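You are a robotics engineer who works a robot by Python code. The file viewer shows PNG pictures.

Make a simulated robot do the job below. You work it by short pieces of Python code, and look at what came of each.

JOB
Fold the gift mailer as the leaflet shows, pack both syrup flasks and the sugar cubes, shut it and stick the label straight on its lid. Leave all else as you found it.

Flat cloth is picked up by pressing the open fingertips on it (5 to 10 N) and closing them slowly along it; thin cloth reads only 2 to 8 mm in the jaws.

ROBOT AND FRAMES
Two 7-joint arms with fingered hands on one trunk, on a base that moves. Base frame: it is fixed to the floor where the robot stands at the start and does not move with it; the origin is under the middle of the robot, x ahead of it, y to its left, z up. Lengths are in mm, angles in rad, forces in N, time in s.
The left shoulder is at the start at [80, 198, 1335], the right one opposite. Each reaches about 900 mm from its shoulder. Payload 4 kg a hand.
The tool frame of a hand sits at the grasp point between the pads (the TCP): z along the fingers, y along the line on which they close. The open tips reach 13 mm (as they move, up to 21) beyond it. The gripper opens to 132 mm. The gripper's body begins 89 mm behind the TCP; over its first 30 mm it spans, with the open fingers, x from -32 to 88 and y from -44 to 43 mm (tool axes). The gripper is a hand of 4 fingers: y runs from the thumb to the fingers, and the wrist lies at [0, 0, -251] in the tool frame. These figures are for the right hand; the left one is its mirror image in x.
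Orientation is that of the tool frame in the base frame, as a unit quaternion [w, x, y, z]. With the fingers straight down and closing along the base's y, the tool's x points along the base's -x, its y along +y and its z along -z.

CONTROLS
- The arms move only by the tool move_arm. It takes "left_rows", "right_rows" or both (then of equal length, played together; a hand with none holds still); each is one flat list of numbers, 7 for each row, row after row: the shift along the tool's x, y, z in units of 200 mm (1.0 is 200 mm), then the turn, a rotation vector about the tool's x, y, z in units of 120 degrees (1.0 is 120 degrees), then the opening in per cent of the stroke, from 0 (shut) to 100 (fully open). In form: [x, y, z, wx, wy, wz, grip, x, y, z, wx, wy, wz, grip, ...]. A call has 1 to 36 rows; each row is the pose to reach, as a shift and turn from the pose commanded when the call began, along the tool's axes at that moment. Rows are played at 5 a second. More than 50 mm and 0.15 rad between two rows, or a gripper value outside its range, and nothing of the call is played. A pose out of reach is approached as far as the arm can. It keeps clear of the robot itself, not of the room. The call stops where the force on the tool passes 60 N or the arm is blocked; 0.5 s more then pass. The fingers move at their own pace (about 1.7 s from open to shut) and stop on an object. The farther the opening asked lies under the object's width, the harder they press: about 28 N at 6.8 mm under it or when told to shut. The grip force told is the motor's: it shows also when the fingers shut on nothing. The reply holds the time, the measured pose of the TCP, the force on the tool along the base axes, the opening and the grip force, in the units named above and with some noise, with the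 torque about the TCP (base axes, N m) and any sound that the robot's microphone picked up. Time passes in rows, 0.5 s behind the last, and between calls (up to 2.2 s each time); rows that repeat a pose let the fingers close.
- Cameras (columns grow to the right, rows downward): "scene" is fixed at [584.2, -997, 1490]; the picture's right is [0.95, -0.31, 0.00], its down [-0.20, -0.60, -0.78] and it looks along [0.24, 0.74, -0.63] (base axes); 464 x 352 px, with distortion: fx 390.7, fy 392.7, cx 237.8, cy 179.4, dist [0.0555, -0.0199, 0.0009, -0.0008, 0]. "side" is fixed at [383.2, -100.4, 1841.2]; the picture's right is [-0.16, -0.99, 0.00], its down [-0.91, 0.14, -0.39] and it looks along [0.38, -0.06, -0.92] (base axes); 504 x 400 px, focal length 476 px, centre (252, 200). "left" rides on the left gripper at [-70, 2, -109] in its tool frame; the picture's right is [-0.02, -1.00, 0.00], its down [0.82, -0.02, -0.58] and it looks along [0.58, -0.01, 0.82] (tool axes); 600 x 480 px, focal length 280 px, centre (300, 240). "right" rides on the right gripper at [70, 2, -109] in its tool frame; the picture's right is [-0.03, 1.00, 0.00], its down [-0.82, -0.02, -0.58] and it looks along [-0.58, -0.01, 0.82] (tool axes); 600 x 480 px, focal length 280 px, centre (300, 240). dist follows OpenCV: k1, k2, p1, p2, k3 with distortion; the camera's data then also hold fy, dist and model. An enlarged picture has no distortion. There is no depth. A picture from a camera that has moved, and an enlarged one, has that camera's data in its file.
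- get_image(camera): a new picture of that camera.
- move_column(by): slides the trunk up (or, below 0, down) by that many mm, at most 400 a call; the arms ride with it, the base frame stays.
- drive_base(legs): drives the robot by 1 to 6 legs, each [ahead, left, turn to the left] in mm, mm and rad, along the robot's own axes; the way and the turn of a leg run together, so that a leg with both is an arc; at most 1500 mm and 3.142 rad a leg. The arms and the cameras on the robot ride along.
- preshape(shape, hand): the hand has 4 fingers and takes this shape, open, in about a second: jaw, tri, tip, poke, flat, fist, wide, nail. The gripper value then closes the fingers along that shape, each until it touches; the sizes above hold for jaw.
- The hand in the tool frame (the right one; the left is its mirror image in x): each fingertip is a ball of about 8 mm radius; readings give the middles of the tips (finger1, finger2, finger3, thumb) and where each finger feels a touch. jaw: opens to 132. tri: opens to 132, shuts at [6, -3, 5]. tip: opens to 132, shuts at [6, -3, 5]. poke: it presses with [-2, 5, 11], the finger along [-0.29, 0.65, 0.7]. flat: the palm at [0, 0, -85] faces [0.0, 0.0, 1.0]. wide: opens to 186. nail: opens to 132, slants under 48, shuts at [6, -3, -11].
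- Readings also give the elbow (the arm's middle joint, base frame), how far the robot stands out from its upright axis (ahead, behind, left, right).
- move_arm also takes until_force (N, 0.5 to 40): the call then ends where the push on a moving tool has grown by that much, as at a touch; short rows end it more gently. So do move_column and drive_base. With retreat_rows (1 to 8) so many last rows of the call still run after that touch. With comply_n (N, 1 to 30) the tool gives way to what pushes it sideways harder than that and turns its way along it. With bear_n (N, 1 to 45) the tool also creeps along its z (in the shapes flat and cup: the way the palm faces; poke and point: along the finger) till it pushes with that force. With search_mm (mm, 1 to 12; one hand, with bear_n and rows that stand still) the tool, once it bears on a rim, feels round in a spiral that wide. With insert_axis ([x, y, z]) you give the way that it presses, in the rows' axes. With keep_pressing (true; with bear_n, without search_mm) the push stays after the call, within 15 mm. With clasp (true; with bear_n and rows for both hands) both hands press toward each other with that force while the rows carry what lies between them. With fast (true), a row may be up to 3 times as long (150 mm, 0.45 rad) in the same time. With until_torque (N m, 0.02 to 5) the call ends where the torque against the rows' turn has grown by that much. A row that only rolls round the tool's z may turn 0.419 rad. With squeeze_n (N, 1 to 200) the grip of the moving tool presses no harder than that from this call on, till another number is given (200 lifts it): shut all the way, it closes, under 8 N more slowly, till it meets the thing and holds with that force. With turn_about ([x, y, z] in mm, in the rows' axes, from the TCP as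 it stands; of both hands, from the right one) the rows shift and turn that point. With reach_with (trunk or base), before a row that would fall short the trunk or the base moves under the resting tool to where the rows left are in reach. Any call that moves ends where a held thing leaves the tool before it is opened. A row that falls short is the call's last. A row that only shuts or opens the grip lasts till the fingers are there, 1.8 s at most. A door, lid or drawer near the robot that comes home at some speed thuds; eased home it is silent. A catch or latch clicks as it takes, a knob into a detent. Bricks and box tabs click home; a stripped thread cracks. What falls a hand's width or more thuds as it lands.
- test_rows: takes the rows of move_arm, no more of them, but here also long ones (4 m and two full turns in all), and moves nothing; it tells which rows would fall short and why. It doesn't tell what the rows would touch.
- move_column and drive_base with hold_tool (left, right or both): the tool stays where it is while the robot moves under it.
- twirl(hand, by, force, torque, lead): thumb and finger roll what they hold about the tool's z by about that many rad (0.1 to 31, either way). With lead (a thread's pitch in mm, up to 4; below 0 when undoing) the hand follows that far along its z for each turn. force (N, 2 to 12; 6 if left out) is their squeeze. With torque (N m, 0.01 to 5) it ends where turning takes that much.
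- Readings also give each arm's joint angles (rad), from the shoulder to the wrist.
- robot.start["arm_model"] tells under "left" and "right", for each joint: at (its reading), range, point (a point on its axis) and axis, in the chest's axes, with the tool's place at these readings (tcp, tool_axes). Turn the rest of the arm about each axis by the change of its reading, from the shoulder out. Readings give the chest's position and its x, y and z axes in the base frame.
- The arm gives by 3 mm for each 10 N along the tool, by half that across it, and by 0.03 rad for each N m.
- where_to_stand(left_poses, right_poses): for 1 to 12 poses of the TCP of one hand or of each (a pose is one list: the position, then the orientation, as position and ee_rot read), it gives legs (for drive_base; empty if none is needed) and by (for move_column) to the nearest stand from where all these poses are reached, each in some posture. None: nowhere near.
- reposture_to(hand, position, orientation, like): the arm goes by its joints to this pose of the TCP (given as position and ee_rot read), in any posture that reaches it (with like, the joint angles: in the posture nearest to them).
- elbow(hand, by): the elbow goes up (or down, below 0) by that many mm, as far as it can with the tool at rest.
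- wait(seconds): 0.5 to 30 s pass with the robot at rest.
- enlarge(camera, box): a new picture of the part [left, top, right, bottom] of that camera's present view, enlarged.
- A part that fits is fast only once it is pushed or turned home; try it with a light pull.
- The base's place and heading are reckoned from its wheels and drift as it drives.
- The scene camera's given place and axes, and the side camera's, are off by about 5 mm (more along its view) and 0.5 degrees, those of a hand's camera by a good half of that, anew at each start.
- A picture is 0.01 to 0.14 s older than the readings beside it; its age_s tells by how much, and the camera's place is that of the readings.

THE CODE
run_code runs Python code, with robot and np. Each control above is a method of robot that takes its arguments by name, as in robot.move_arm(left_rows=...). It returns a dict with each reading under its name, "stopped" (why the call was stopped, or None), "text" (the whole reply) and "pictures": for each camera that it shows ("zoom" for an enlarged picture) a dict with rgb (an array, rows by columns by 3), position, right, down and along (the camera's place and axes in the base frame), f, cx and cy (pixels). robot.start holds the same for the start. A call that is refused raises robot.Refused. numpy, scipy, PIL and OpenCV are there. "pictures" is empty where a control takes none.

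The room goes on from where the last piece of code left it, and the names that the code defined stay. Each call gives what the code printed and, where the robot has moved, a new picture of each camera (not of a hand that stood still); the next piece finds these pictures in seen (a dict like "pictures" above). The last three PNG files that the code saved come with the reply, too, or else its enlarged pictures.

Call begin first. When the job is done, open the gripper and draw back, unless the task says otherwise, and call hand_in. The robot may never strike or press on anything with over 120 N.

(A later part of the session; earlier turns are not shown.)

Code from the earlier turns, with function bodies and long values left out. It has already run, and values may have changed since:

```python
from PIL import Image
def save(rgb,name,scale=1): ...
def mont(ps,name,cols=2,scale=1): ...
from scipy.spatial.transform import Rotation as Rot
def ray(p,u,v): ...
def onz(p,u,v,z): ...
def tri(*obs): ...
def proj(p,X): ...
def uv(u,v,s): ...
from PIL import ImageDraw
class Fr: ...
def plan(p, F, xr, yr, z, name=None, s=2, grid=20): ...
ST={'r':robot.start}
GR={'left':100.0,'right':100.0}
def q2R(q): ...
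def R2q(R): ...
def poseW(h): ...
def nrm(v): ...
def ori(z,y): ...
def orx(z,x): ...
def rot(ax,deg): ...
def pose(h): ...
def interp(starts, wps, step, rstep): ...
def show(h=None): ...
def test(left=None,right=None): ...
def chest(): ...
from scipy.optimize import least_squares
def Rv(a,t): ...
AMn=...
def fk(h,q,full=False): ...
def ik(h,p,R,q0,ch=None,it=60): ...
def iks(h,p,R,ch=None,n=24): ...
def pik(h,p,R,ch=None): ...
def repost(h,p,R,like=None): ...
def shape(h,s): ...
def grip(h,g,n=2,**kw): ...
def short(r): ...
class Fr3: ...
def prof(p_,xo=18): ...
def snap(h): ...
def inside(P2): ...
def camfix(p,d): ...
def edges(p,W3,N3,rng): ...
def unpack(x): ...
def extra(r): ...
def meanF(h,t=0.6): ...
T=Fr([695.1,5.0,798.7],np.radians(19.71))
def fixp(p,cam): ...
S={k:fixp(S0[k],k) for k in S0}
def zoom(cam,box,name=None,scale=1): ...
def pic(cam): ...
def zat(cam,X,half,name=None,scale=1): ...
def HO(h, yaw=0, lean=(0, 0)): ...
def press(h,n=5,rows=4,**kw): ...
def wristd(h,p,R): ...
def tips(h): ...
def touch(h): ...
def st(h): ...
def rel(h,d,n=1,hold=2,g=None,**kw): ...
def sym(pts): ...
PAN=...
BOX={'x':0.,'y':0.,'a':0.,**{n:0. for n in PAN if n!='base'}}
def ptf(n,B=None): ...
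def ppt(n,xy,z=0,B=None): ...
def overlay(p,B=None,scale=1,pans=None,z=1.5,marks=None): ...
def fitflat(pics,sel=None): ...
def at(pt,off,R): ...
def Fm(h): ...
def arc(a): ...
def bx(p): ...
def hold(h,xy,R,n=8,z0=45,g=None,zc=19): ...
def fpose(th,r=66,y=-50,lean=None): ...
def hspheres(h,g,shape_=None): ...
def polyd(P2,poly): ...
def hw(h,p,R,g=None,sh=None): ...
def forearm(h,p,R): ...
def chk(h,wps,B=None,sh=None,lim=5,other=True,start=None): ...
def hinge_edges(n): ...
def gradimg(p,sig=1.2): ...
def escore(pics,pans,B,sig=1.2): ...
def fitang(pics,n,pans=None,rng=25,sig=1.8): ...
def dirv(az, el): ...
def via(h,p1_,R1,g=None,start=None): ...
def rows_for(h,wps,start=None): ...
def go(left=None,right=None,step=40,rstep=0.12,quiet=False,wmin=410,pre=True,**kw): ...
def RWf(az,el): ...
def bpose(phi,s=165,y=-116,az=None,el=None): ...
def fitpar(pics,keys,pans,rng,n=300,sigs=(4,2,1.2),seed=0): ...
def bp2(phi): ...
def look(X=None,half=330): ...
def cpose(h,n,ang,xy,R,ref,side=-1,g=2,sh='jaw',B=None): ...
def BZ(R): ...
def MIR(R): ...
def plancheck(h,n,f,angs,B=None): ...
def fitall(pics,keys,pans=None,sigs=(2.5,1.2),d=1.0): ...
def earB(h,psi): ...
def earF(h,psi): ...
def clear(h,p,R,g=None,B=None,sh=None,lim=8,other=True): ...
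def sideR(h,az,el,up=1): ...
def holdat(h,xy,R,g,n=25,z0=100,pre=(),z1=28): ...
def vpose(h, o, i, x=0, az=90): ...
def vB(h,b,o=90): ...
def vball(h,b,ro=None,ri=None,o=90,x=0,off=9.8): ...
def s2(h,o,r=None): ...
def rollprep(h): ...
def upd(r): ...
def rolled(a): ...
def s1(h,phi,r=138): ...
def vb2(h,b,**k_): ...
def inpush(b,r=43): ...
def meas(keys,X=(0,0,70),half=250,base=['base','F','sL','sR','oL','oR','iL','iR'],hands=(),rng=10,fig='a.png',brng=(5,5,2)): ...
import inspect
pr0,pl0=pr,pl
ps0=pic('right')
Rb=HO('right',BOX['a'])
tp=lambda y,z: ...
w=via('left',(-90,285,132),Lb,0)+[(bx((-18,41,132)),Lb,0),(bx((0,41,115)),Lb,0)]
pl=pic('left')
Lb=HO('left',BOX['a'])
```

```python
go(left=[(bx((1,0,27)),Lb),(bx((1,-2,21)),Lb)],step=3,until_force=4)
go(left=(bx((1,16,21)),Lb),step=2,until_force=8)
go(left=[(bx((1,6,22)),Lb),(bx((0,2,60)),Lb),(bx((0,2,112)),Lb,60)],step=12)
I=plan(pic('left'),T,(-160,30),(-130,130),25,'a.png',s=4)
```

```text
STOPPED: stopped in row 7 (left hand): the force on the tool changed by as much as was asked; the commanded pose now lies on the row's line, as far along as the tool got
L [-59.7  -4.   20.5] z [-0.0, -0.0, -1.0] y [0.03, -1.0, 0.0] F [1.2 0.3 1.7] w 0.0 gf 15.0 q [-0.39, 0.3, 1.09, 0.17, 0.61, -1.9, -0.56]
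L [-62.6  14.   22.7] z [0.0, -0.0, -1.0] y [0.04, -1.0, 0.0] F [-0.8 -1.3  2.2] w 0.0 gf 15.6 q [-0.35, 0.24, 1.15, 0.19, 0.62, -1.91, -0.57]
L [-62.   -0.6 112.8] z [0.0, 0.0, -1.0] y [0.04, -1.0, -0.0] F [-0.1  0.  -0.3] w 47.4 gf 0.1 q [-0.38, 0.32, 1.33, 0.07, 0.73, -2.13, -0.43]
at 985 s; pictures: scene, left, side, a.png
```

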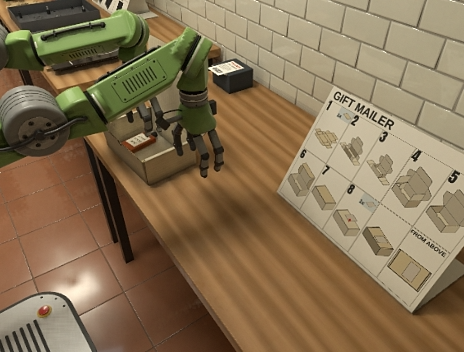

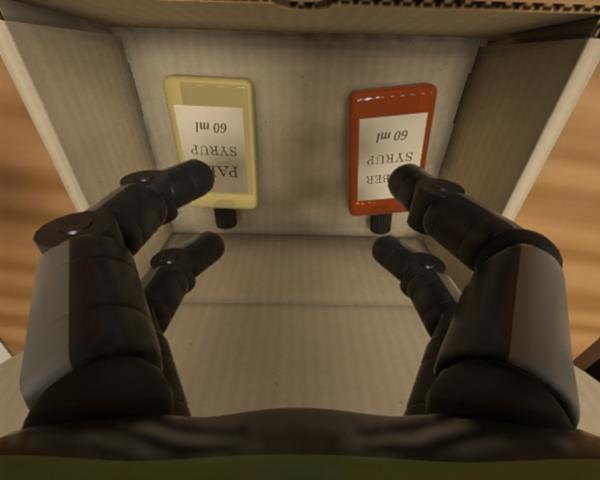

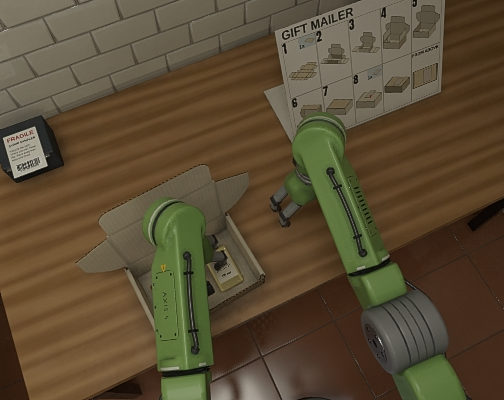

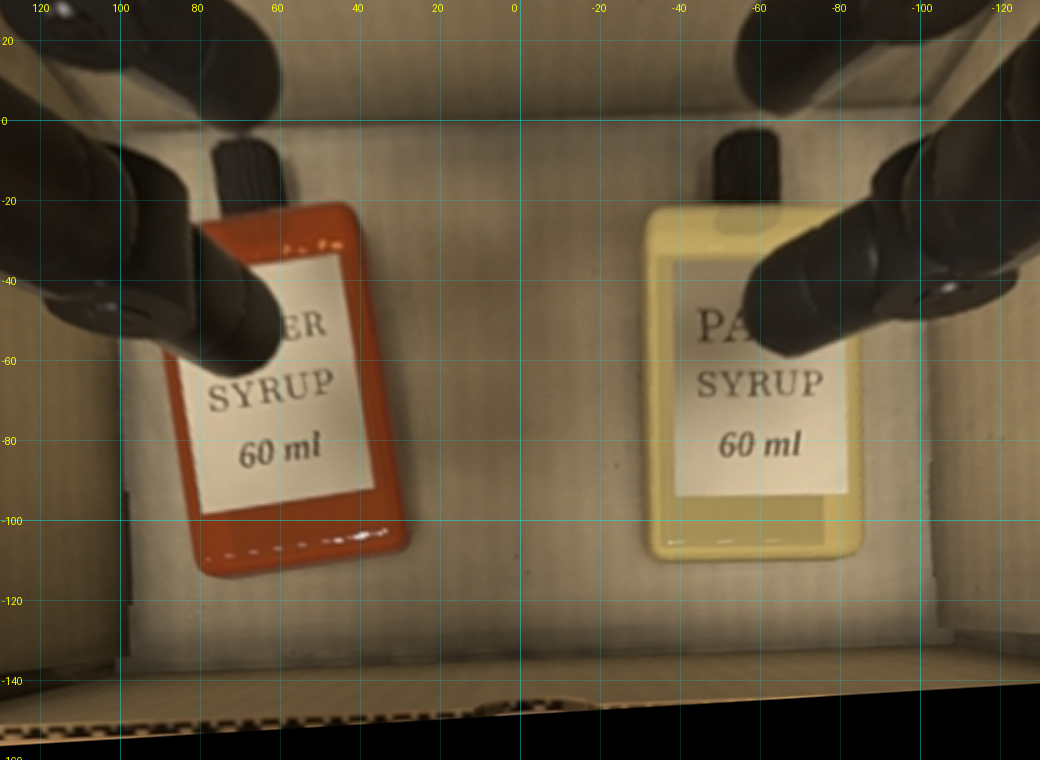

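```python
w=[(bx((-22,2,60)),Lb,0),(bx((-22,2,40)),Lb,0)]
chk('left',w+[(bx((-22,18,22.5)),Lb,0)])
go(left=w,step=10,quiet=True); grip('left',0,2)
go(left=(bx((-22,2,22.5)),Lb),step=3,until_force=4)
go(left=(bx((-22,18,22.5)),Lb),step=2,until_force=8)
go(left=[(bx((-22,6,24)),Lb),(bx((-10,2,60)),Lb),(bx((-5,2,112)),Lb,100)],step=12); grip('left',100,2)
I=plan(pic('left'),T,(-160,30),(-130,130),25,'a.png',s=4)
mont([ps0,pr0],'b.png',2,1.3)
```

```text
L [-82.5  -2.   23. ] z [-0.0, -0.0, -1.0] y [0.03, -1.0, 0.0] F [-0.3  0.7 -0.1] w 0.2 gf 15.4 q [-0.4, 0.17, 1.24, 0.17, 0.62, -1.92, -0.53]
L [-86.1  14.8  23.1] z [0.0, -0.0, -1.0] y [0.04, -1.0, 0.0] F [ 0.8 -1.1  1.2] w 0.2 gf 15.3 q [-0.37, 0.11, 1.29, 0.19, 0.62, -1.92, -0.55]
L [-65.7  -0.1 111.6] z [0.0, -0.0, -1.0] y [0.04, -1.0, 0.0] F [-0.5 -0.6  0.5] w 49.1 gf 0.1 q [-0.38, 0.29, 1.36, 0.07, 0.73, -2.12, -0.43]
at 996 s; pictures: scene, left, side, a.png, b.png
```

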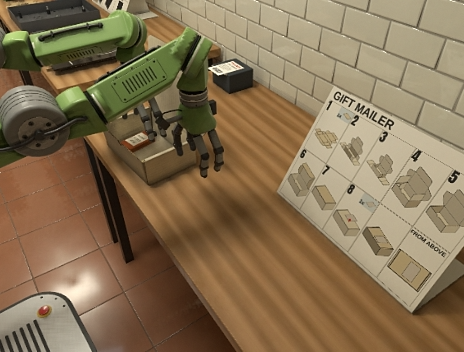

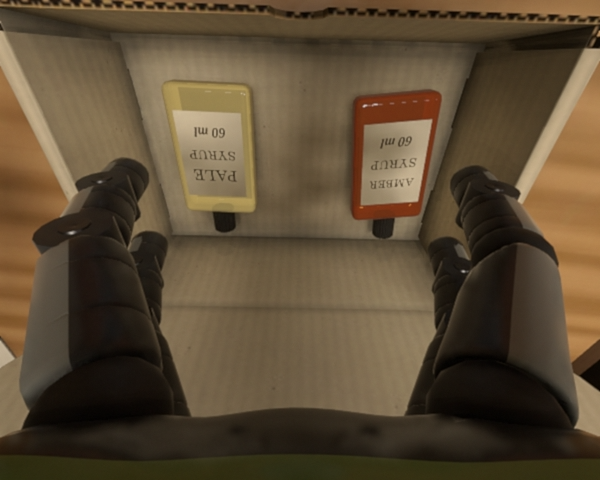

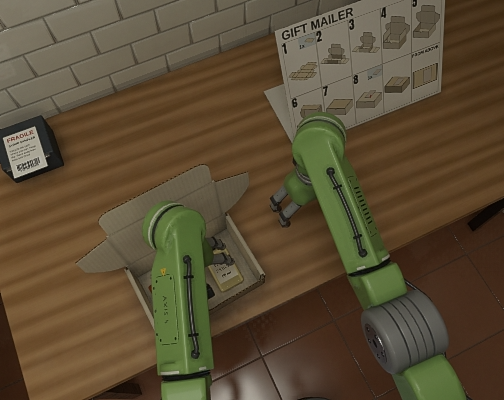

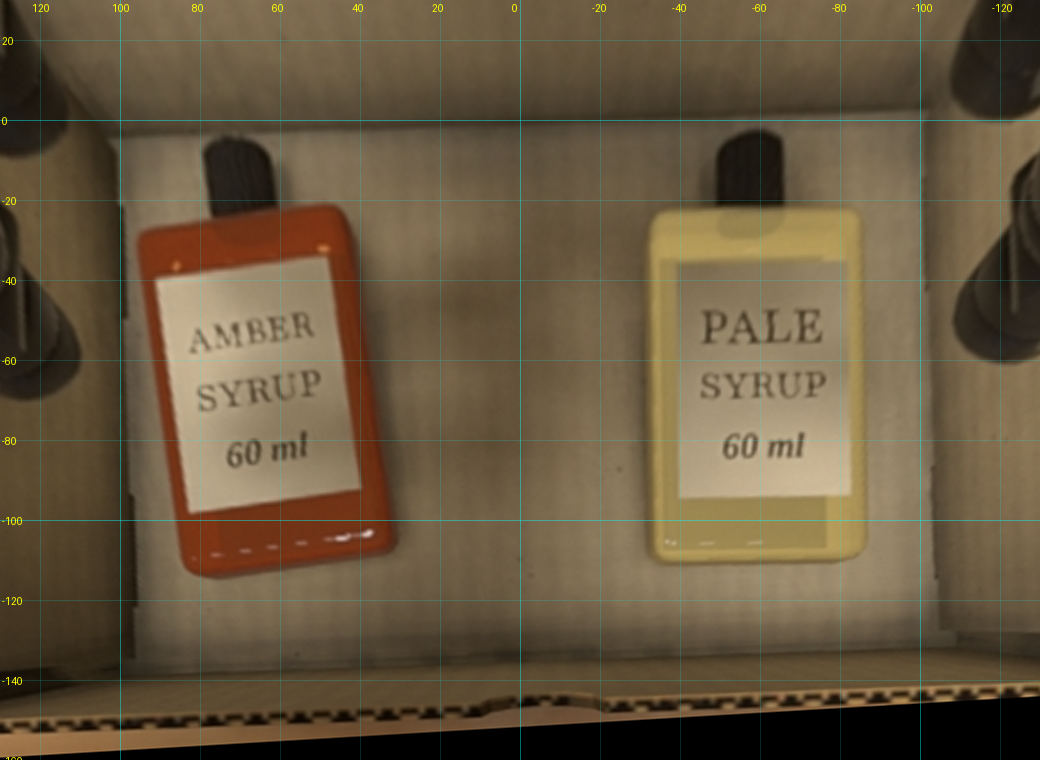

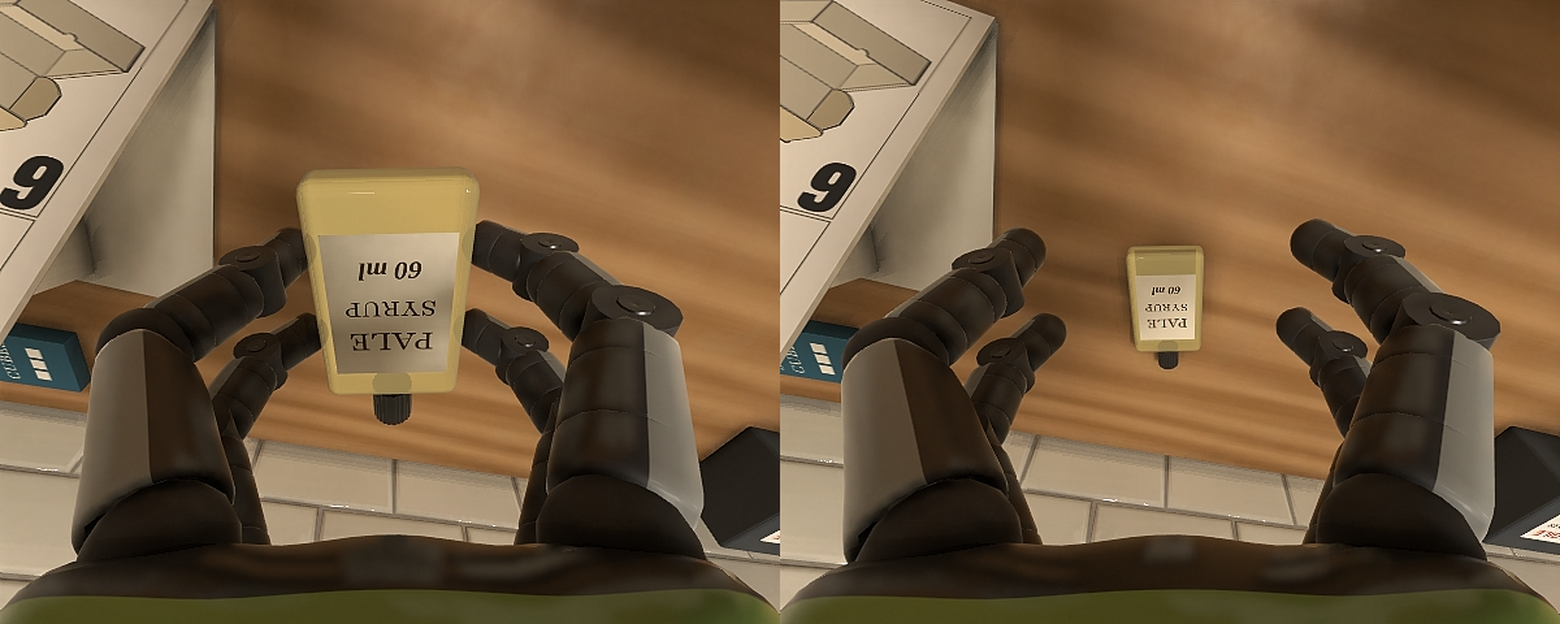

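```python
print(robot.start['arm_model']['right'])
I1=plan(ps0,T,(280,500),(-600,-330),20,s=3); I2=plan(pr0,T,(280,500),(-600,-330),20,s=3)
mont([I1,I2],'a.png',2)
```

```text
{'at': [-0.10716, -1.0102, 1.62787, 1.44269, 1.84691, 2.86007, 0.38345], 'range': [[-1.8675, 1.8675], [-1.15192, 2.16421], [-0.45379, 1.65806], [0.03491, 2.56563], [-2.86234, 2.86234], [-2.86234, 2.86234], [-3.00197, 3.00197]], 'point': [[78.6, -197.6, 100.3], [78.7, -197.6, 0.2], [-62.6, -212.8, -89.2], [63.4, -199.3, -205.1], [165.9, -188.2, -190.9], [347.9, -168.7, -93.2], [348.0, -168.6, -163.2]], 'axis': [[0.001, 0.0001, -1.0], [0.107, -0.9943, 0.0], [0.107, -0.9943, 0.0], [0.107, -0.9943, 0.0], [0.877, 0.0944, 0.4711], [0.8036, 0.3239, -0.4992], [0.0011, 0.0001, -1.0]], 'slides': [False, False, False, False, False, False, False], 'tcp': [348.2, -168.6, -344.5], 'tool_axes': [[-1.0, 0.0001, -0.0011], [0.0001, 1.0, 0.0001], [0.0011, 0.0001, -1.0]]}
at 996 s; pictures: a.png
```

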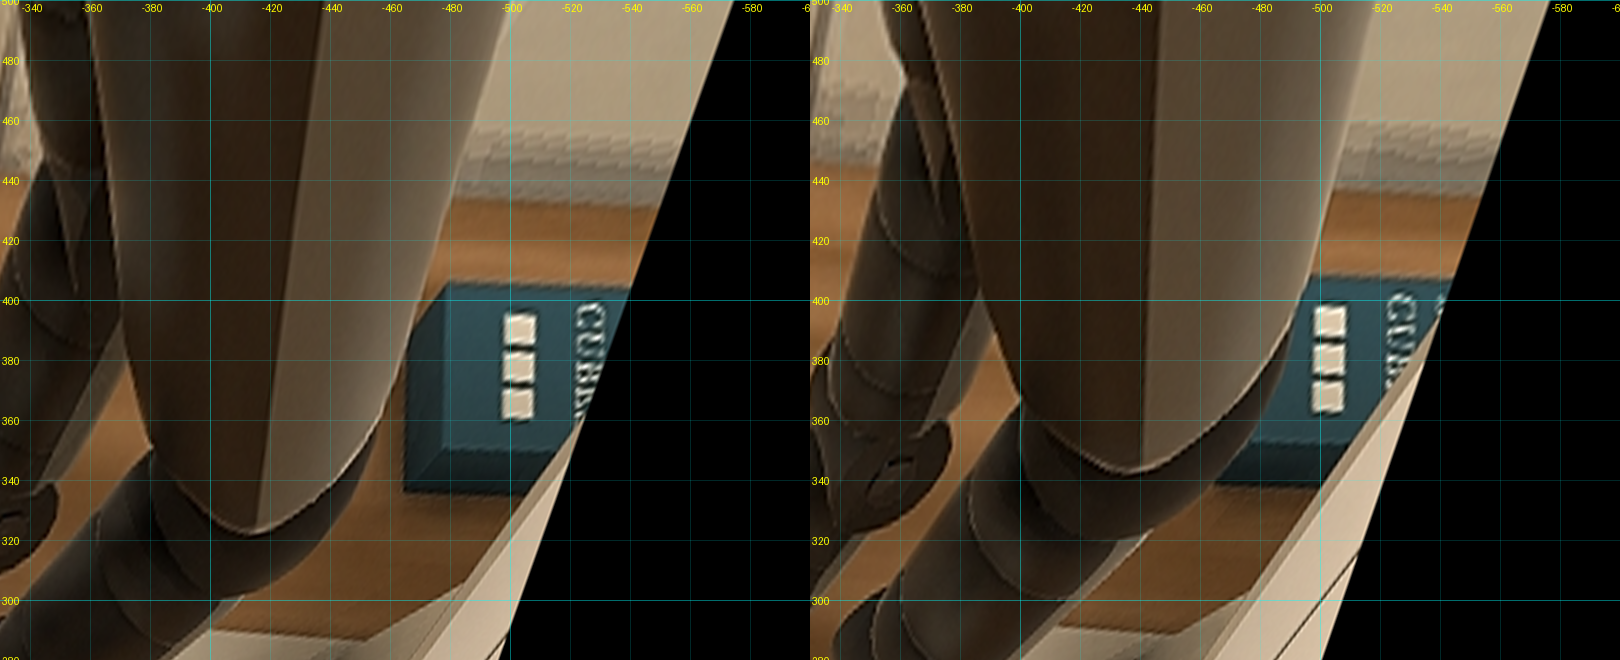

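```python
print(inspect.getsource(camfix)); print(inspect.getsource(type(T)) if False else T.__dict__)
w=[(bx((-20,10,135)),Lb,40),(np.array([-90,285,138.]),Lb,40),(np.array([-290,555,140.]),HO('left',30),40)]
chk('left',w); go(left=w)
r=upd(robot.drive_base(legs=[[0,-296,0],[0,0,0.61]],hold_tool='right')); extra(r); show(); print(chest())
```

```text
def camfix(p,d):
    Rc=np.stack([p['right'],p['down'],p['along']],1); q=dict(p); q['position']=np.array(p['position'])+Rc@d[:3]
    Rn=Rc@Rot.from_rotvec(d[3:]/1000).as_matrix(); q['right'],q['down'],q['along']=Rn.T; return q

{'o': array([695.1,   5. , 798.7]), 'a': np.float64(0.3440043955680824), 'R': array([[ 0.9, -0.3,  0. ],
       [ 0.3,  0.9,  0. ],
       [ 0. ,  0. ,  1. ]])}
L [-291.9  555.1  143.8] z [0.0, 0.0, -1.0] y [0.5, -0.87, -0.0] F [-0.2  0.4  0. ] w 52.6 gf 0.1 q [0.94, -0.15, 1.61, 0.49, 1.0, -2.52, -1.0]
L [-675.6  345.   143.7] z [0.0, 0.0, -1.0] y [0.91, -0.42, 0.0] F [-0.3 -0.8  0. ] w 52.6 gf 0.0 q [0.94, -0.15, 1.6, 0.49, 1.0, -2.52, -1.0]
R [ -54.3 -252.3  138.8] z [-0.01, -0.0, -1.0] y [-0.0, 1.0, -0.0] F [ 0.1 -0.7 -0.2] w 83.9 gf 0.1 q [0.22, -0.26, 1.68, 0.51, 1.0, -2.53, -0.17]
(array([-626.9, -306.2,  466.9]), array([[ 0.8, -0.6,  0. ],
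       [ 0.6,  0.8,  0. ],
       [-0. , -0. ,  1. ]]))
at 1012 s; pictures: scene, right, left, side
```

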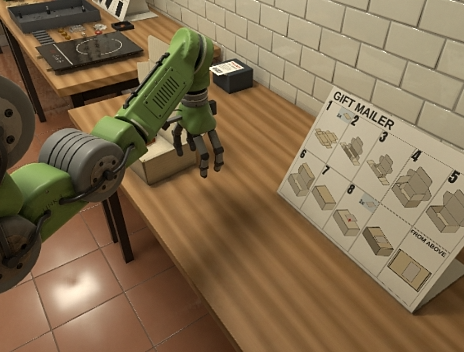

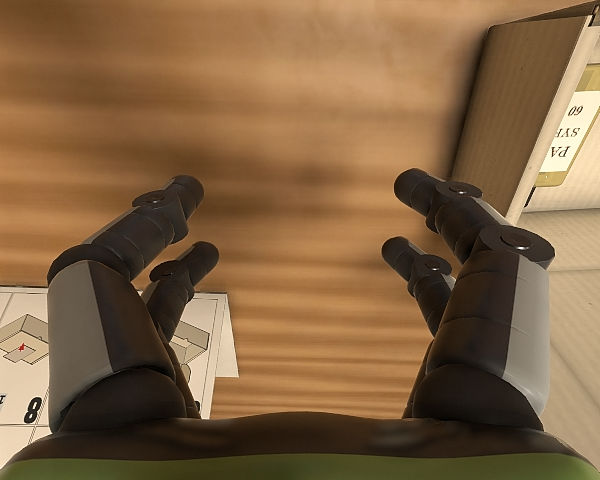

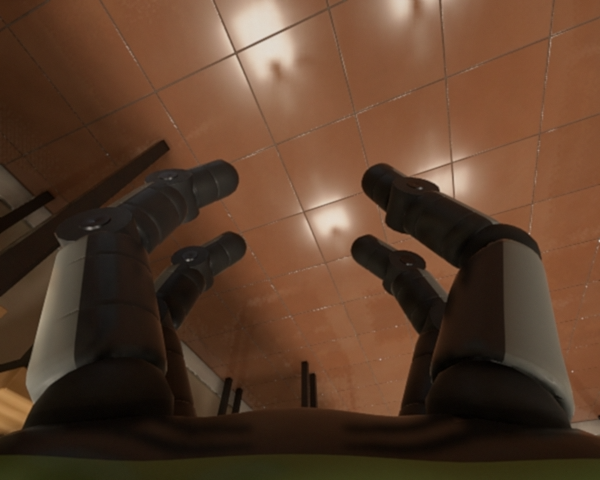

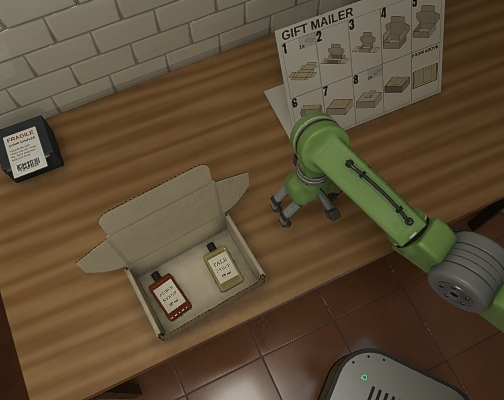

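```python
c,Rc=chest(); hd=np.arctan2(Rc[1,0],Rc[0,0]); print(np.degrees(hd))
d=275
r=upd(robot.drive_base(legs=[[float(d*np.cos(hd)),float(-d*np.sin(hd)),0]])); extra(r); show(); print(chest()[0]); print(r['stopped'])
```

```text
35.99128803074019
L [-396.5  348.2  143.2] z [-0.0, 0.01, -1.0] y [0.91, -0.42, -0.0] F [-0.2  0.1  0.5] w 52.6 gf 0.1 q [0.95, -0.16, 1.61, 0.49, 1.0, -2.52, -1.0]
R [ 223.6 -253.8  136.6] z [-0.01, -0.0, -1.0] y [0.0, 1.0, -0.0] F [ 0.7  0.2 -0.6] w 83.9 gf 0.0 q [0.23, -0.27, 1.69, 0.51, 1.01, -2.53, -0.17]
[-345.5 -302.4  466.1]
None
at 1013 s; pictures: scene, right, left, side
```

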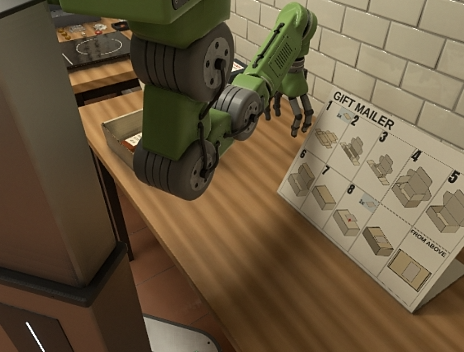

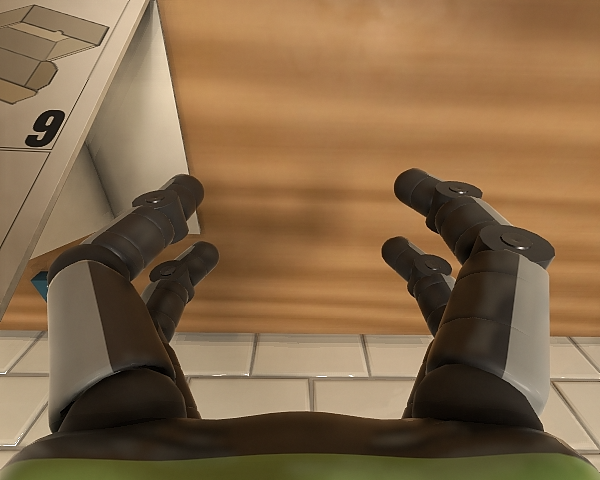

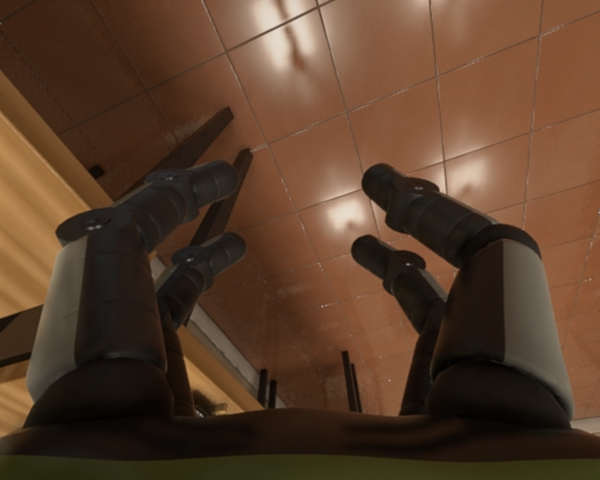

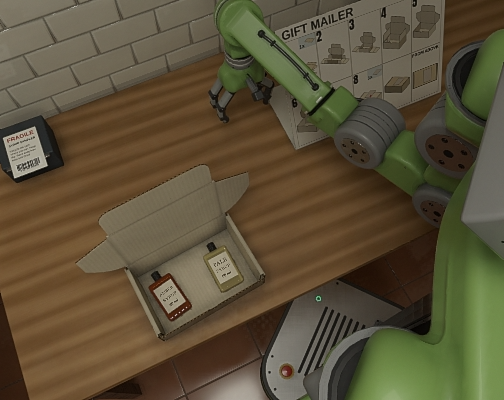

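```python
r=upd(robot.move_column(by=70,hold_tool='right')); extra(r); show('right'); print(chest()[0], T.l(ST['r']['right_elbow']))
w=[(np.array([300,-245,135.]),HO('right',0),100)]+via('right',(365,-270,135),HO('right',-90),100,start=(np.array([300,-245,135.]),HO('right',0)))
chk('right',w); go(right=w,step=25)
print(T.l(ST['r']['right_elbow']),chest()[0])
ps1=pic('right')
```

```text
extra: {'right hand out of reach, approached as far as the arm can': 'row 1'}
R [ 220.1 -251.5  137.6] z [-0.01, -0.0, -1.0] y [-0.0, 1.0, -0.0] F [ 1.   0.3 -0.5] w 83.9 gf 0.1 q [0.22, -0.28, 1.61, 0.56, 0.94, -2.45, -0.23]
[-351.4 -303.3  491.7] [ -56.8 -368.8  329.4]
R [ 364.8 -270.9  137.1] z [-0.01, -0.0, -1.0] y [1.0, 0.0, -0.01] F [0.2 0.  0. ] w 130.7 gf 0.0 q [0.36, 0.49, 1.04, 0.22, 0.77, -2.19, 1.03]
[  70.3 -354.6  367.6] [-350.  -302.6  485. ]
at 1020 s; pictures: scene, right, left, side
```

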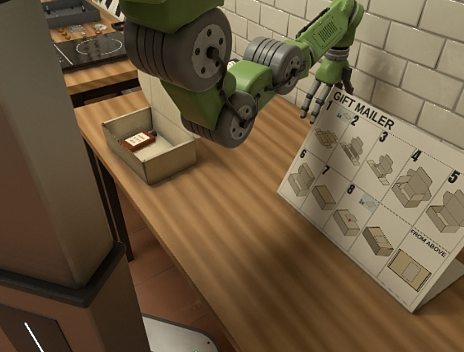

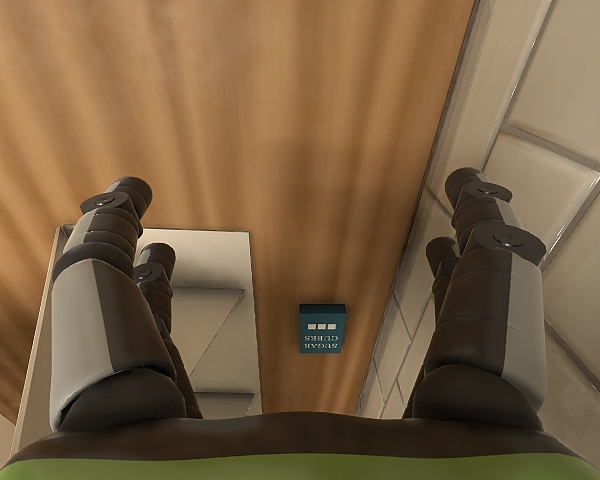

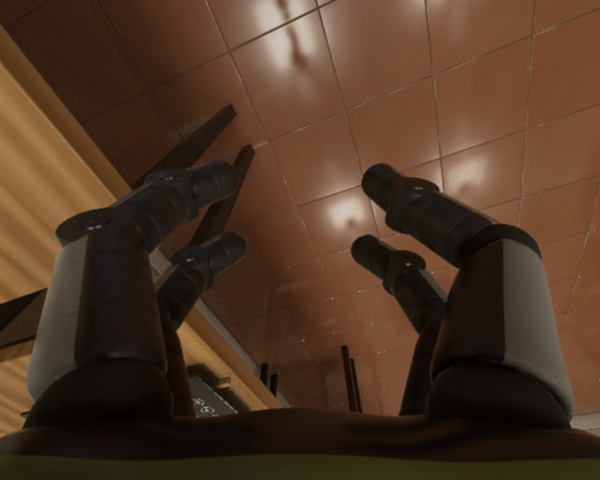

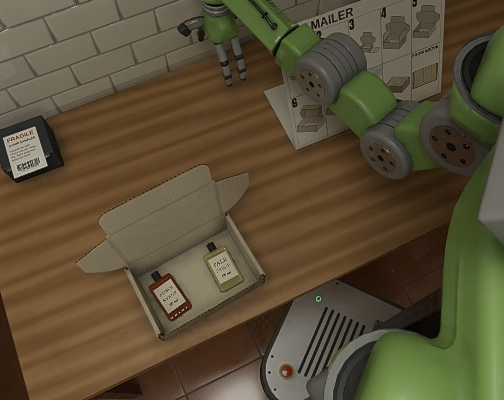

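```python
pz=zoom('right',(270,290,375,374),'b.png',1.2)
I1=plan(pz,T,(330,440),(-590,-460),20,s=6); I2=plan(ps1,T,(250,500),(-620,-300),0,s=2.5)
mont([I1,I2],'a.png',2)
a=pic('side');b=pic('scene')
pt1=zoom('scene',(310,65,370,110)); pt2=zoom('side',(255,10,315,58))
mont([pt1,pt2],'c.png',2)
```

```text
at 1020 s; pictures: b.png, a.png, c.png
```

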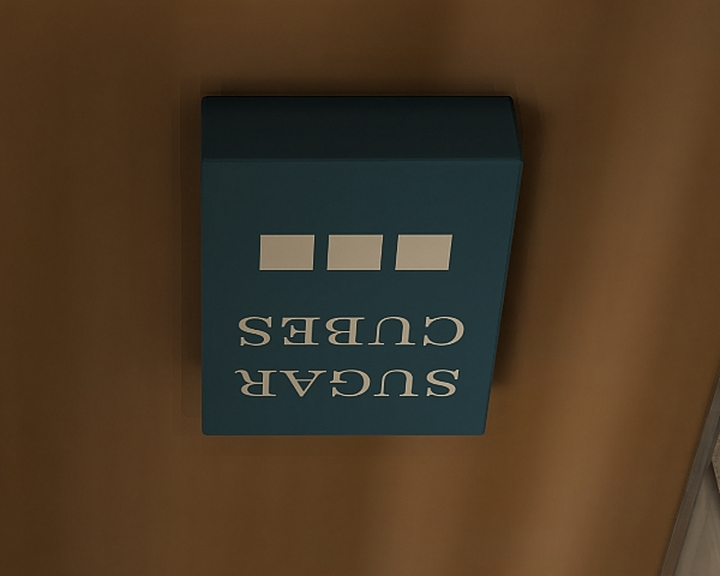

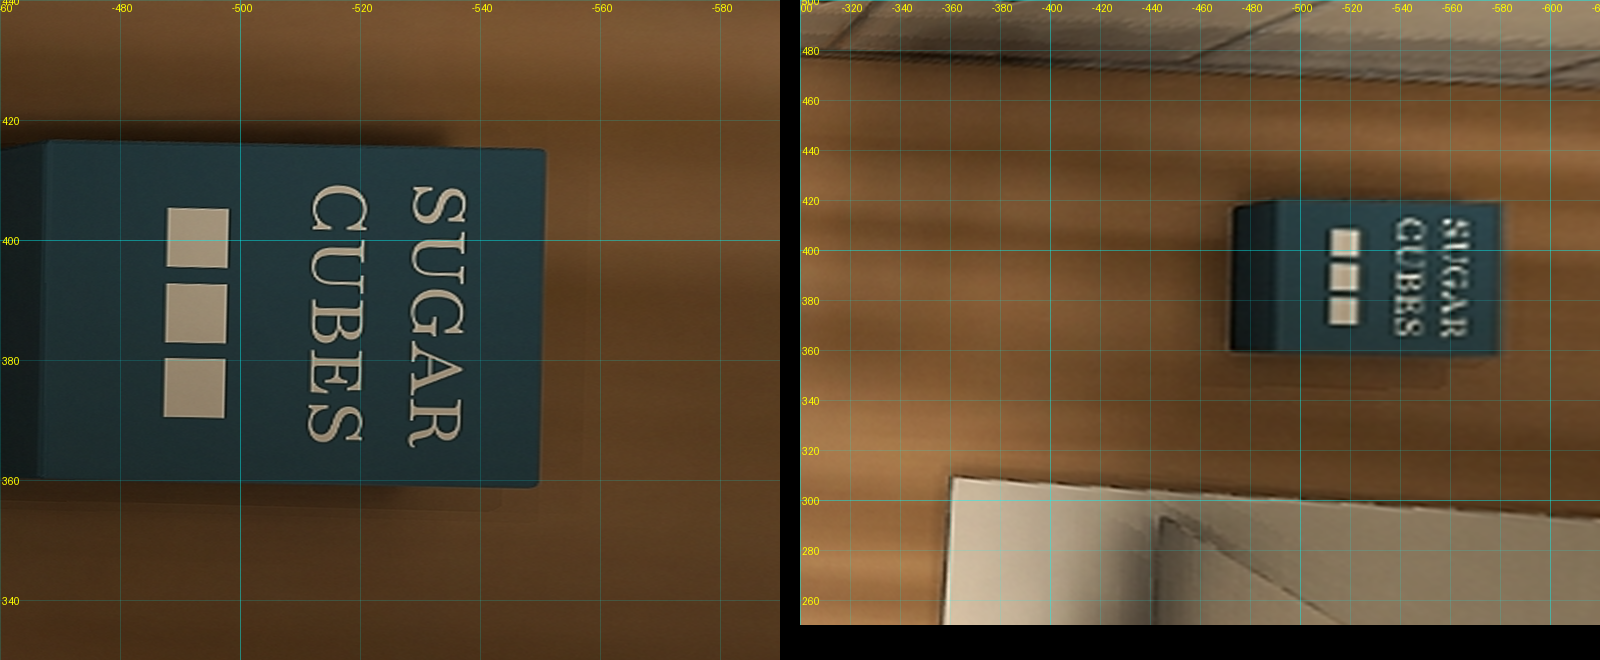

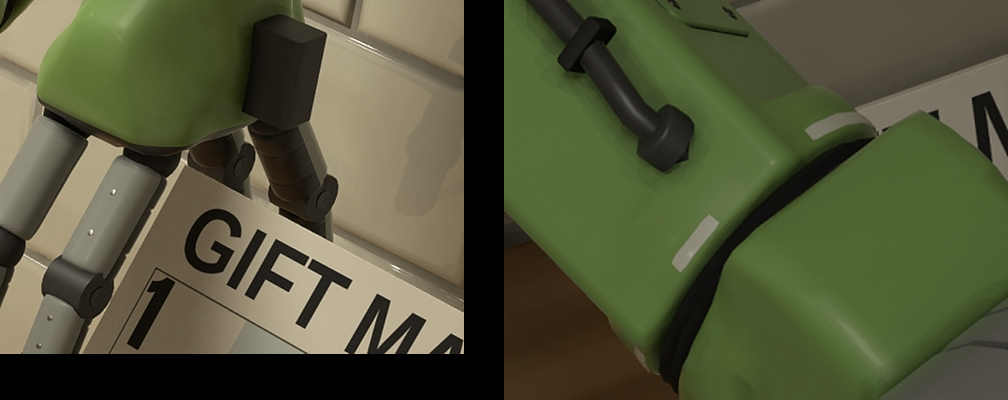

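```python
def joints(h):
    c,Rc=chest(); return fk(h,np.array(ST['r'][h+'_joint angles']),True)[2]@Rc.T+c
J=joints('right'); print(J.round())
X=(J[3]+J[5])/2
z1=zat('scene',X+[40,0,-40],300); z2=zat('side',X+[40,0,0],230)
mk=[J[3]+(J[5]-J[3])*t for t in np.linspace(0,1,7)]+[pose('right')[0]]
def circ(p,Xs,rs,scale=1.6):
    I=Image.fromarray(np.asarray(p['rgb']).astype(np.uint8)); I=I.resize((int(I.width*scale),int(I.height*scale)),Image.LANCZOS); d=ImageDraw.Draw(I,'RGBA')
    for X,r_ in zip(Xs,rs):
        q=(proj(p,T.w(X))[0]+.5)*scale-.5; rr=r_*p['f']/((T.w(X)-p['position'])@np.array(p['along']))*scale
        d.ellipse([q[0]-rr,q[1]-rr,q[0]+rr,q[1]+rr],outline=(0,255,255,200)); d.point(tuple(q),fill=(255,0,0,255))
    return np.array(I)
mont([circ(z1,mk,[48]*7+[5]),circ(z2,mk,[48]*7+[5])],'a.png',2)
sA=S['side']; sB=S['scene']
print(T.l(tri((a,275.5,29.5),(pt1,188,166))[0]),tri((a,275.5,29.5),(pt1,188,166))[1])
print(T.l(onz(a,264,91.5,800.7)))
```

```text
[[-170. -417.  585.]
 [-171. -417.  485.]
 [ -94. -396.  337.]
 [  69. -352.  366.]
 [ 168. -326.  349.]
 [ 365. -272.  386.]
 [ 365. -272.  316.]]
[ 267.3 -366.5  264.2] [1.3, 1.3]
[ 306.3 -368.1    2. ]
at 1020 s; pictures: a.png
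```

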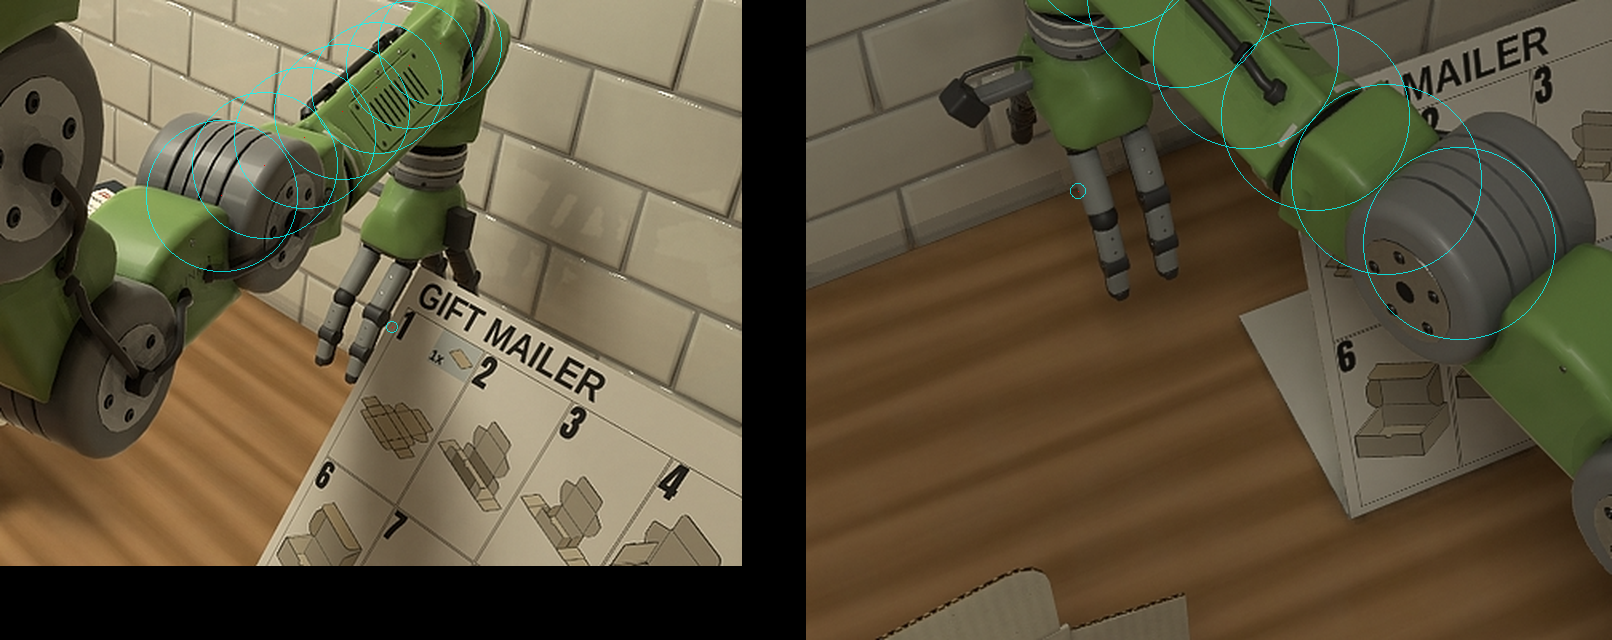

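```python
LT=np.array([270,-359,264.]); LD=nrm([-0.062,-1,0]); LF=np.array([128,-350,0.])
def leafd(X):
    X=np.atleast_2d(X); u=nrm(LT-LF); u=nrm(u-LD*(u@LD)); L=(LT-LF)@u
    d=X-LT; s=np.clip(d@LD,0,430); t=np.clip(d@u,-L,0)
    return np.linalg.norm(d-s[:,None]*LD-t[:,None]*u,axis=1)
def armpts(q,ch,h='right'):
    c,Rc=ch; J=fk(h,np.array(q),True)[2]@Rc.T+c; ax=nrm(J[5]-J[4])
    P_=[J[2],(J[2]+J[3])/2,J[3]]+[J[4]+ax*s for s in np.linspace(-40,205,14)]
    return np.array(P_),np.array([70,55,62]+[42]*14),J
def ikq4(p,R,ch,q4,h='right'):
    c,Rc=ch; pt=Rc.T@(p-c); Rt=Rc.T@R; m=AMn[h]; idx=[0,1,2,4,5,6]
    def f(x):
        q=np.insert(x,3,q4); P_,Rr=fk(h,q); return np.r_[(pt-P_)/300,Rot.from_matrix(Rt@Rr.T).as_rotvec()]
    s=least_squares(f,[0.6,0.6,0.6,0.6,-1.8,-1.0],bounds=(m['lo'][idx],m['hi'][idx])); return np.insert(s.x,3,q4),np.linalg.norm(s.fun)*300
c0,Rc0=chest()
for zs in (560,620):
  for dx,dy in ((0,0),(35,0),(35,80),(35,160)):
    ch=(np.array([c0[0]+dx,c0[1]+dy,zs]),Rc0)
    for ln in (0,3):
        R=HO('right',-1,(ln,0)); p=np.array([388.5,-515.5,14]); out=[]
        for q4 in (0.06,0.25,0.45):
            q,e=ikq4(p,R,ch,q4); A,ra,J=armpts(q,ch); out.append((round(float((leafd(A)-ra).min())),round(e),round(q[2],2)))
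        print(zs,dx,dy,ln,round(np.linalg.norm(J[5]-J[1])),out)
```

```text
560 0 0 0 640 [(9, 0, np.float64(0.19)), (-2, 0, np.float64(0.17)), (-10, 0, np.float64(0.03))]
560 0 0 3 646 [(19, 7, np.float64(-0.04)), (12, 4, np.float64(-0.16)), (2, 4, np.float64(-0.29))]
560 35 0 0 609 [(-3, 0, np.float64(0.71)), (-11, 0, np.float64(0.62)), (-20, 0, np.float64(0.49))]
560 35 0 3 621 [(4, 0, np.float64(0.56)), (-7, 0, np.float64(0.49)), (-16, 0, np.float64(0.35))]
560 35 80 0 627 [(4, 0, np.float64(0.47)), (-7, 0, np.float64(0.4)), (-16, 0, np.float64(0.27))]
560 35 80 3 638 [(14, 0, np.float64(0.23)), (2, 0, np.float64(0.2)), (-8, 0, np.float64(0.06))]
560 35 160 0 646 [(17, 9, np.float64(-0.04)), (9, 6, np.float64(-0.16)), (1, 7, np.float64(-0.29))]
560 35 160 3 646 [(20, 18, np.float64(-0.04)), (13, 15, np.float64(-0.16)), (4, 15, np.float64(-0.29))]
620 0 0 0 646 [(21, 22, np.float64(-0.04)), (16, 19, np.float64(-0.16)), (9, 19, np.float64(-0.29))]
620 0 0 3 646 [(25, 31, np.float64(-0.04)), (19, 28, np.float64(-0.16)), (12, 28, np.float64(-0.29))]
620 35 0 0 640 [(22, 0, np.float64(0.16)), (11, 0, np.float64(0.15)), (3, 0, np.float64(0.01))]
620 35 0 3 646 [(32, 7, np.float64(-0.04)), (25, 4, np.float64(-0.16)), (17, 4, np.float64(-0.29))]
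620 35 80 0 646 [(25, 12, np.float64(-0.04)), (19, 9, np.float64(-0.16)), (12, 9, np.float64(-0.29))]
620 35 80 3 646 [(29, 21, np.float64(-0.04)), (23, 18, np.float64(-0.16)), (16, 18, np.float64(-0.29))]
620 35 160 0 646 [(21, 33, np.float64(-0.04)), (16, 30, np.float64(-0.16)), (11, 31, np.float64(-0.29))]
620 35 160 3 646 [(25, 41, np.float64(-0.04)), (21, 38, np.float64(-0.16)), (15, 39, np.float64(-0.29))]
at 1020 s; pictures: none, as the robot has not moved
```

```python
def Rs(l,az=90,yaw=89): return HO('right',yaw,(l*np.cos(np.radians(az)),l*np.sin(np.radians(az))))
q0=np.array(ST['r']['right_joint angles'])
for sy in (110,140,170):
  ch=(np.array([c0[0],c0[1]+sy,440.]),Rc0)
  for l in (50,58):
    R=Rs(l,89); p=at(np.array([388.5,-487,9.5]),(-18,0,5),R)
    sol=iks('right',p,R,ch,n=10)
    for q,mg in sol:
        A,ra,J=armpts(q,ch); ra[-3:]=55
        Xh,rh,nm=hw('right',p,R,60)
        wing=T.w(np.zeros(3)); Wp=np.array([ppt('wR',[c_],0)[0] for c_ in PAN['wR'][3]])
        dw=(np.linalg.norm(A[:,None]-Wp[None],axis=2).min(1)-ra).min()
        print(sy,l,p.round(),np.round(q,2),round(mg,2),'wd',round(np.linalg.norm(J[5]-J[1])),'leaf arm',round((leafd(A)-ra).min()),'hand',round((leafd(Xh)-rh).min()),'wing',round(dw),'table',round((Xh[:,2]-rh).min(),1),'xmax',round((Xh[:,0]+rh).max()))
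```

```text
Traceback (most recent call last):
  File "code132", line 12, in <module>
    dw=(np.linalg.norm(A[:,None]-Wp[None],axis=2).min(1)-ra).min()
                       ~~~~~~~~~^~~~~~~~~
ValueError: operands could not be broadcast together with shapes (17,1,3) (1,8)
at 1020 s; pictures: none, as the robot has not moved
```

```python
Wp=np.r_[ppt('wR',PAN['wR'][3],0),ppt('tuck',PAN['tuck'][3],0)]
for sy in (110,140,170):
  ch=(np.array([c0[0],c0[1]+sy,440.]),Rc0)
  for l in (50,58):
    R=Rs(l,89); p=at(np.array([388.5,-487,9.5]),(-18,0,5),R)
    sol=iks('right',p,R,ch,n=10)
    for q,mg in sol:
        A,ra,J=armpts(q,ch); ra[-3:]=55
        Xh,rh,nm=hw('right',p,R,60)
        dw=(np.linalg.norm(A[:,None]-Wp[None],axis=2).min(1)-ra).min()
        print(sy,l,p.round(),np.round(q,2).tolist(),round(mg,2),'wd',round(np.linalg.norm(J[5]-J[1])),'leaf arm',round((leafd(A)-ra).min()),'hand',round((leafd(Xh)-rh).min()),'wing',round(dw),'table',round((Xh[:,2]-rh).min(),1),'xmax',round((Xh[:,0]+rh).max()))
```

```text
110 50 [ 388. -495.   27.] [0.62, 0.68, 0.22, 0.65, 1.65, 1.92, -0.58] 0.62 wd 616 leaf arm 11 hand 99 wing 77 table 1.2 xmax 455
110 50 [ 388. -495.   27.] [0.62, 0.66, 0.25, 0.62, -0.26, -1.91, -2.48] 0.52 wd 616 leaf arm 11 hand 99 wing 77 table 1.2 xmax 455
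110 58 [ 388. -492.   27.] [0.57, 0.75, 0.11, 0.58, -0.4, -1.9, -2.39] 0.55 wd 629 leaf arm 27 hand 120 wing 71 table 1.2 xmax 455
110 58 [ 388. -492.   27.] [0.57, 0.76, 0.09, 0.6, 1.52, 1.9, -0.47] 0.54 wd 629 leaf arm 27 hand 120 wing 70 table 1.2 xmax 455
140 50 [ 388. -495.   27.] [0.67, 0.68, 0.21, 0.66, 1.68, 1.86, -0.59] 0.62 wd 617 leaf arm 20 hand 99 wing 63 table 1.2 xmax 455
140 50 [ 388. -495.   27.] [0.67, 0.67, 0.25, 0.62, -0.29, -1.85, -2.55] 0.46 wd 617 leaf arm 20 hand 99 wing 63 table 1.2 xmax 455
140 58 [ 388. -492.   27.] [0.63, 0.74, 0.12, 0.58, -0.44, -1.83, -2.45] 0.55 wd 628 leaf arm 36 hand 120 wing 57 table 1.2 xmax 455
140 58 [ 388. -492.   27.] [0.63, 0.75, 0.09, 0.61, 1.55, 1.84, -0.47] 0.55 wd 628 leaf arm 36 hand 120 wing 56 table 1.2 xmax 455
170 50 [ 388. -495.   27.] [0.72, 0.7, 0.19, 0.65, 1.71, 1.8, -0.59] 0.62 wd 619 leaf arm 28 hand 99 wing 50 table 1.2 xmax 455
170 50 [ 388. -495.   27.] [0.72, 0.69, 0.23, 0.62, -0.31, -1.79, -2.6] 0.4 wd 619 leaf arm 28 hand 99 wing 51 table 1.2 xmax 455
170 58 [ 388. -492.   27.] [0.68, 0.76, 0.08, 0.6, 1.57, 1.77, -0.47] 0.54 wd 629 leaf arm 45 hand 120 wing 44 table 1.2 xmax 455
170 58 [ 388. -492.   27.] [0.68, 0.75, 0.11, 0.58, -0.47, -1.77, -2.5] 0.5 wd 629 leaf arm 45 hand 120 wing 45 table 1.2 xmax 455
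at 1020 s; pictures: none, as the robot has not moved
```

```python
w=via('right',(330,-245,110),HO('right',45),60)
chk('right',w); go(right=w,step=25,quiet=True)
c,Rc=chest(); hd=np.arctan2(Rc[1,0],Rc[0,0])
r=upd(robot.drive_base(legs=[[float(165*np.sin(hd)),float(165*np.cos(hd)),0]],hold_tool='right')); extra(r); show('right'); print(chest()[0])
def armchk(wps,step=25):
    seg=interp({'right':(*pose('right'),GR['right'])},{'right':wps},step,0.15)['right']; q=np.array(ST['r']['right_joint angles']); ch=chest(); o=[]
    Wp=np.r_[ppt('wR',PAN['wR'][3],0),ppt('tuck',PAN['tuck'][3],0)]
    for p,R,g in seg:
        q,e,mg=ik('right',p,R,q,it=15); A,ra,J=armpts(q,ch); ra[-3:]=55; Xh,rh,nm=hw('right',p,R,g)
        o.append((e,mg,np.linalg.norm(J[5]-J[1]),(leafd(A)-ra).min(),(leafd(Xh)-rh).min(),(np.linalg.norm(A[:,None]-Wp[None],axis=2).min(1)-ra).min(),(Xh[:,2]-rh).min(),(Xh[:,0]+rh).max()))
    o=np.array(o); print('ikerr %.1f margin %.2f wd max %.0f leaf arm %.0f hand %.0f wing %.0f table %.0f xmax %.0f'%(o[:,0].max(),o[:,1].min(),o[:,2].max(),*o[:,3:7].min(0),o[:,7].max()))
R56=Rs(56,89)
w=[(np.array([360,-300,100.]),Rs(12,89),58),(np.array([375,-370,90.]),Rs(35,89),58),(np.array([385,-430,75.]),R56,58)]
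armchk(w)
```

```text
R [ 324.4 -251.   110.9] z [0.0, -0.0, -1.0] y [-0.7, 0.71, -0.0] F [ 0.9  0.4 -0.2] w 79.3 gf 0.1 q [0.61, 0.21, 0.95, 0.82, 1.05, -2.58, -1.29]
[-354.7 -143.3  476. ]
ikerr 0.0 margin 0.32 wd max 622 leaf arm 79 hand 36 wing 44 table 49 xmax 451
at 1029 s; pictures: scene, right, left, side
```

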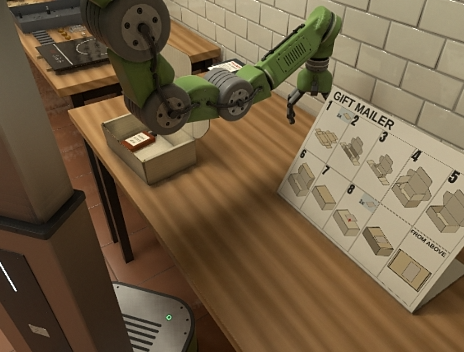

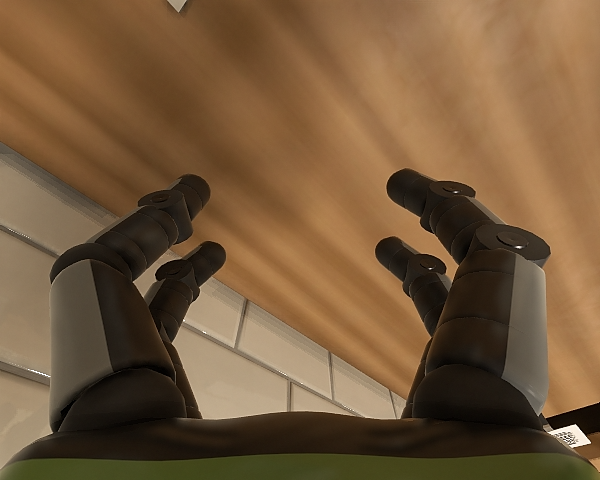

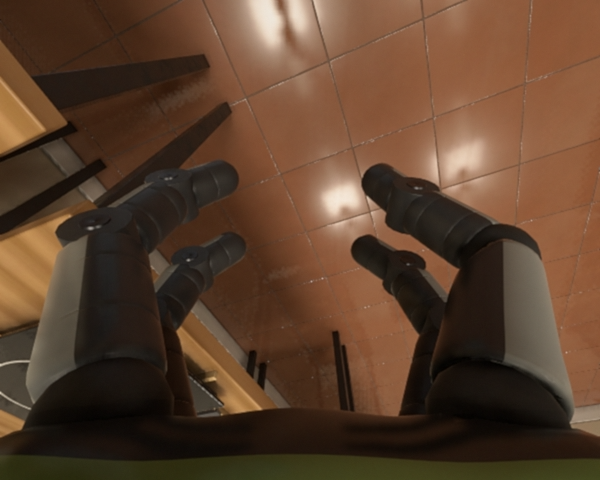

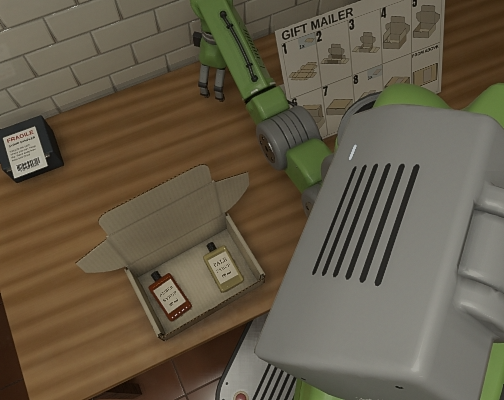

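```python
go(right=w,step=20,rstep=0.08)
print(chest()[0],joints('right').round())
ps2=pic('right')
I1=plan(ps2,T,(330,490),(-600,-440),15,'a.png',s=4)
```

```text
R [ 385.5 -429.5   74.1] z [-0.01, -0.83, -0.56] y [-1.0, 0.02, -0.01] F [ 0.4 -0.4  0.2] w 77.9 gf 0.1 q [0.56, 0.73, 0.1, 0.71, -0.32, -1.97, -2.41]
[-354.2 -142.9  476. ] [[-175. -257.  576.]
 [-175. -258.  476.]
 [ -64. -251.  350.]
 [  84. -241.  263.]
 [ 180. -235.  223.]
 [ 387. -222.  215.]
 [ 386. -280.  176.]]
at 1035 s; pictures: scene, right, side, a.png
```

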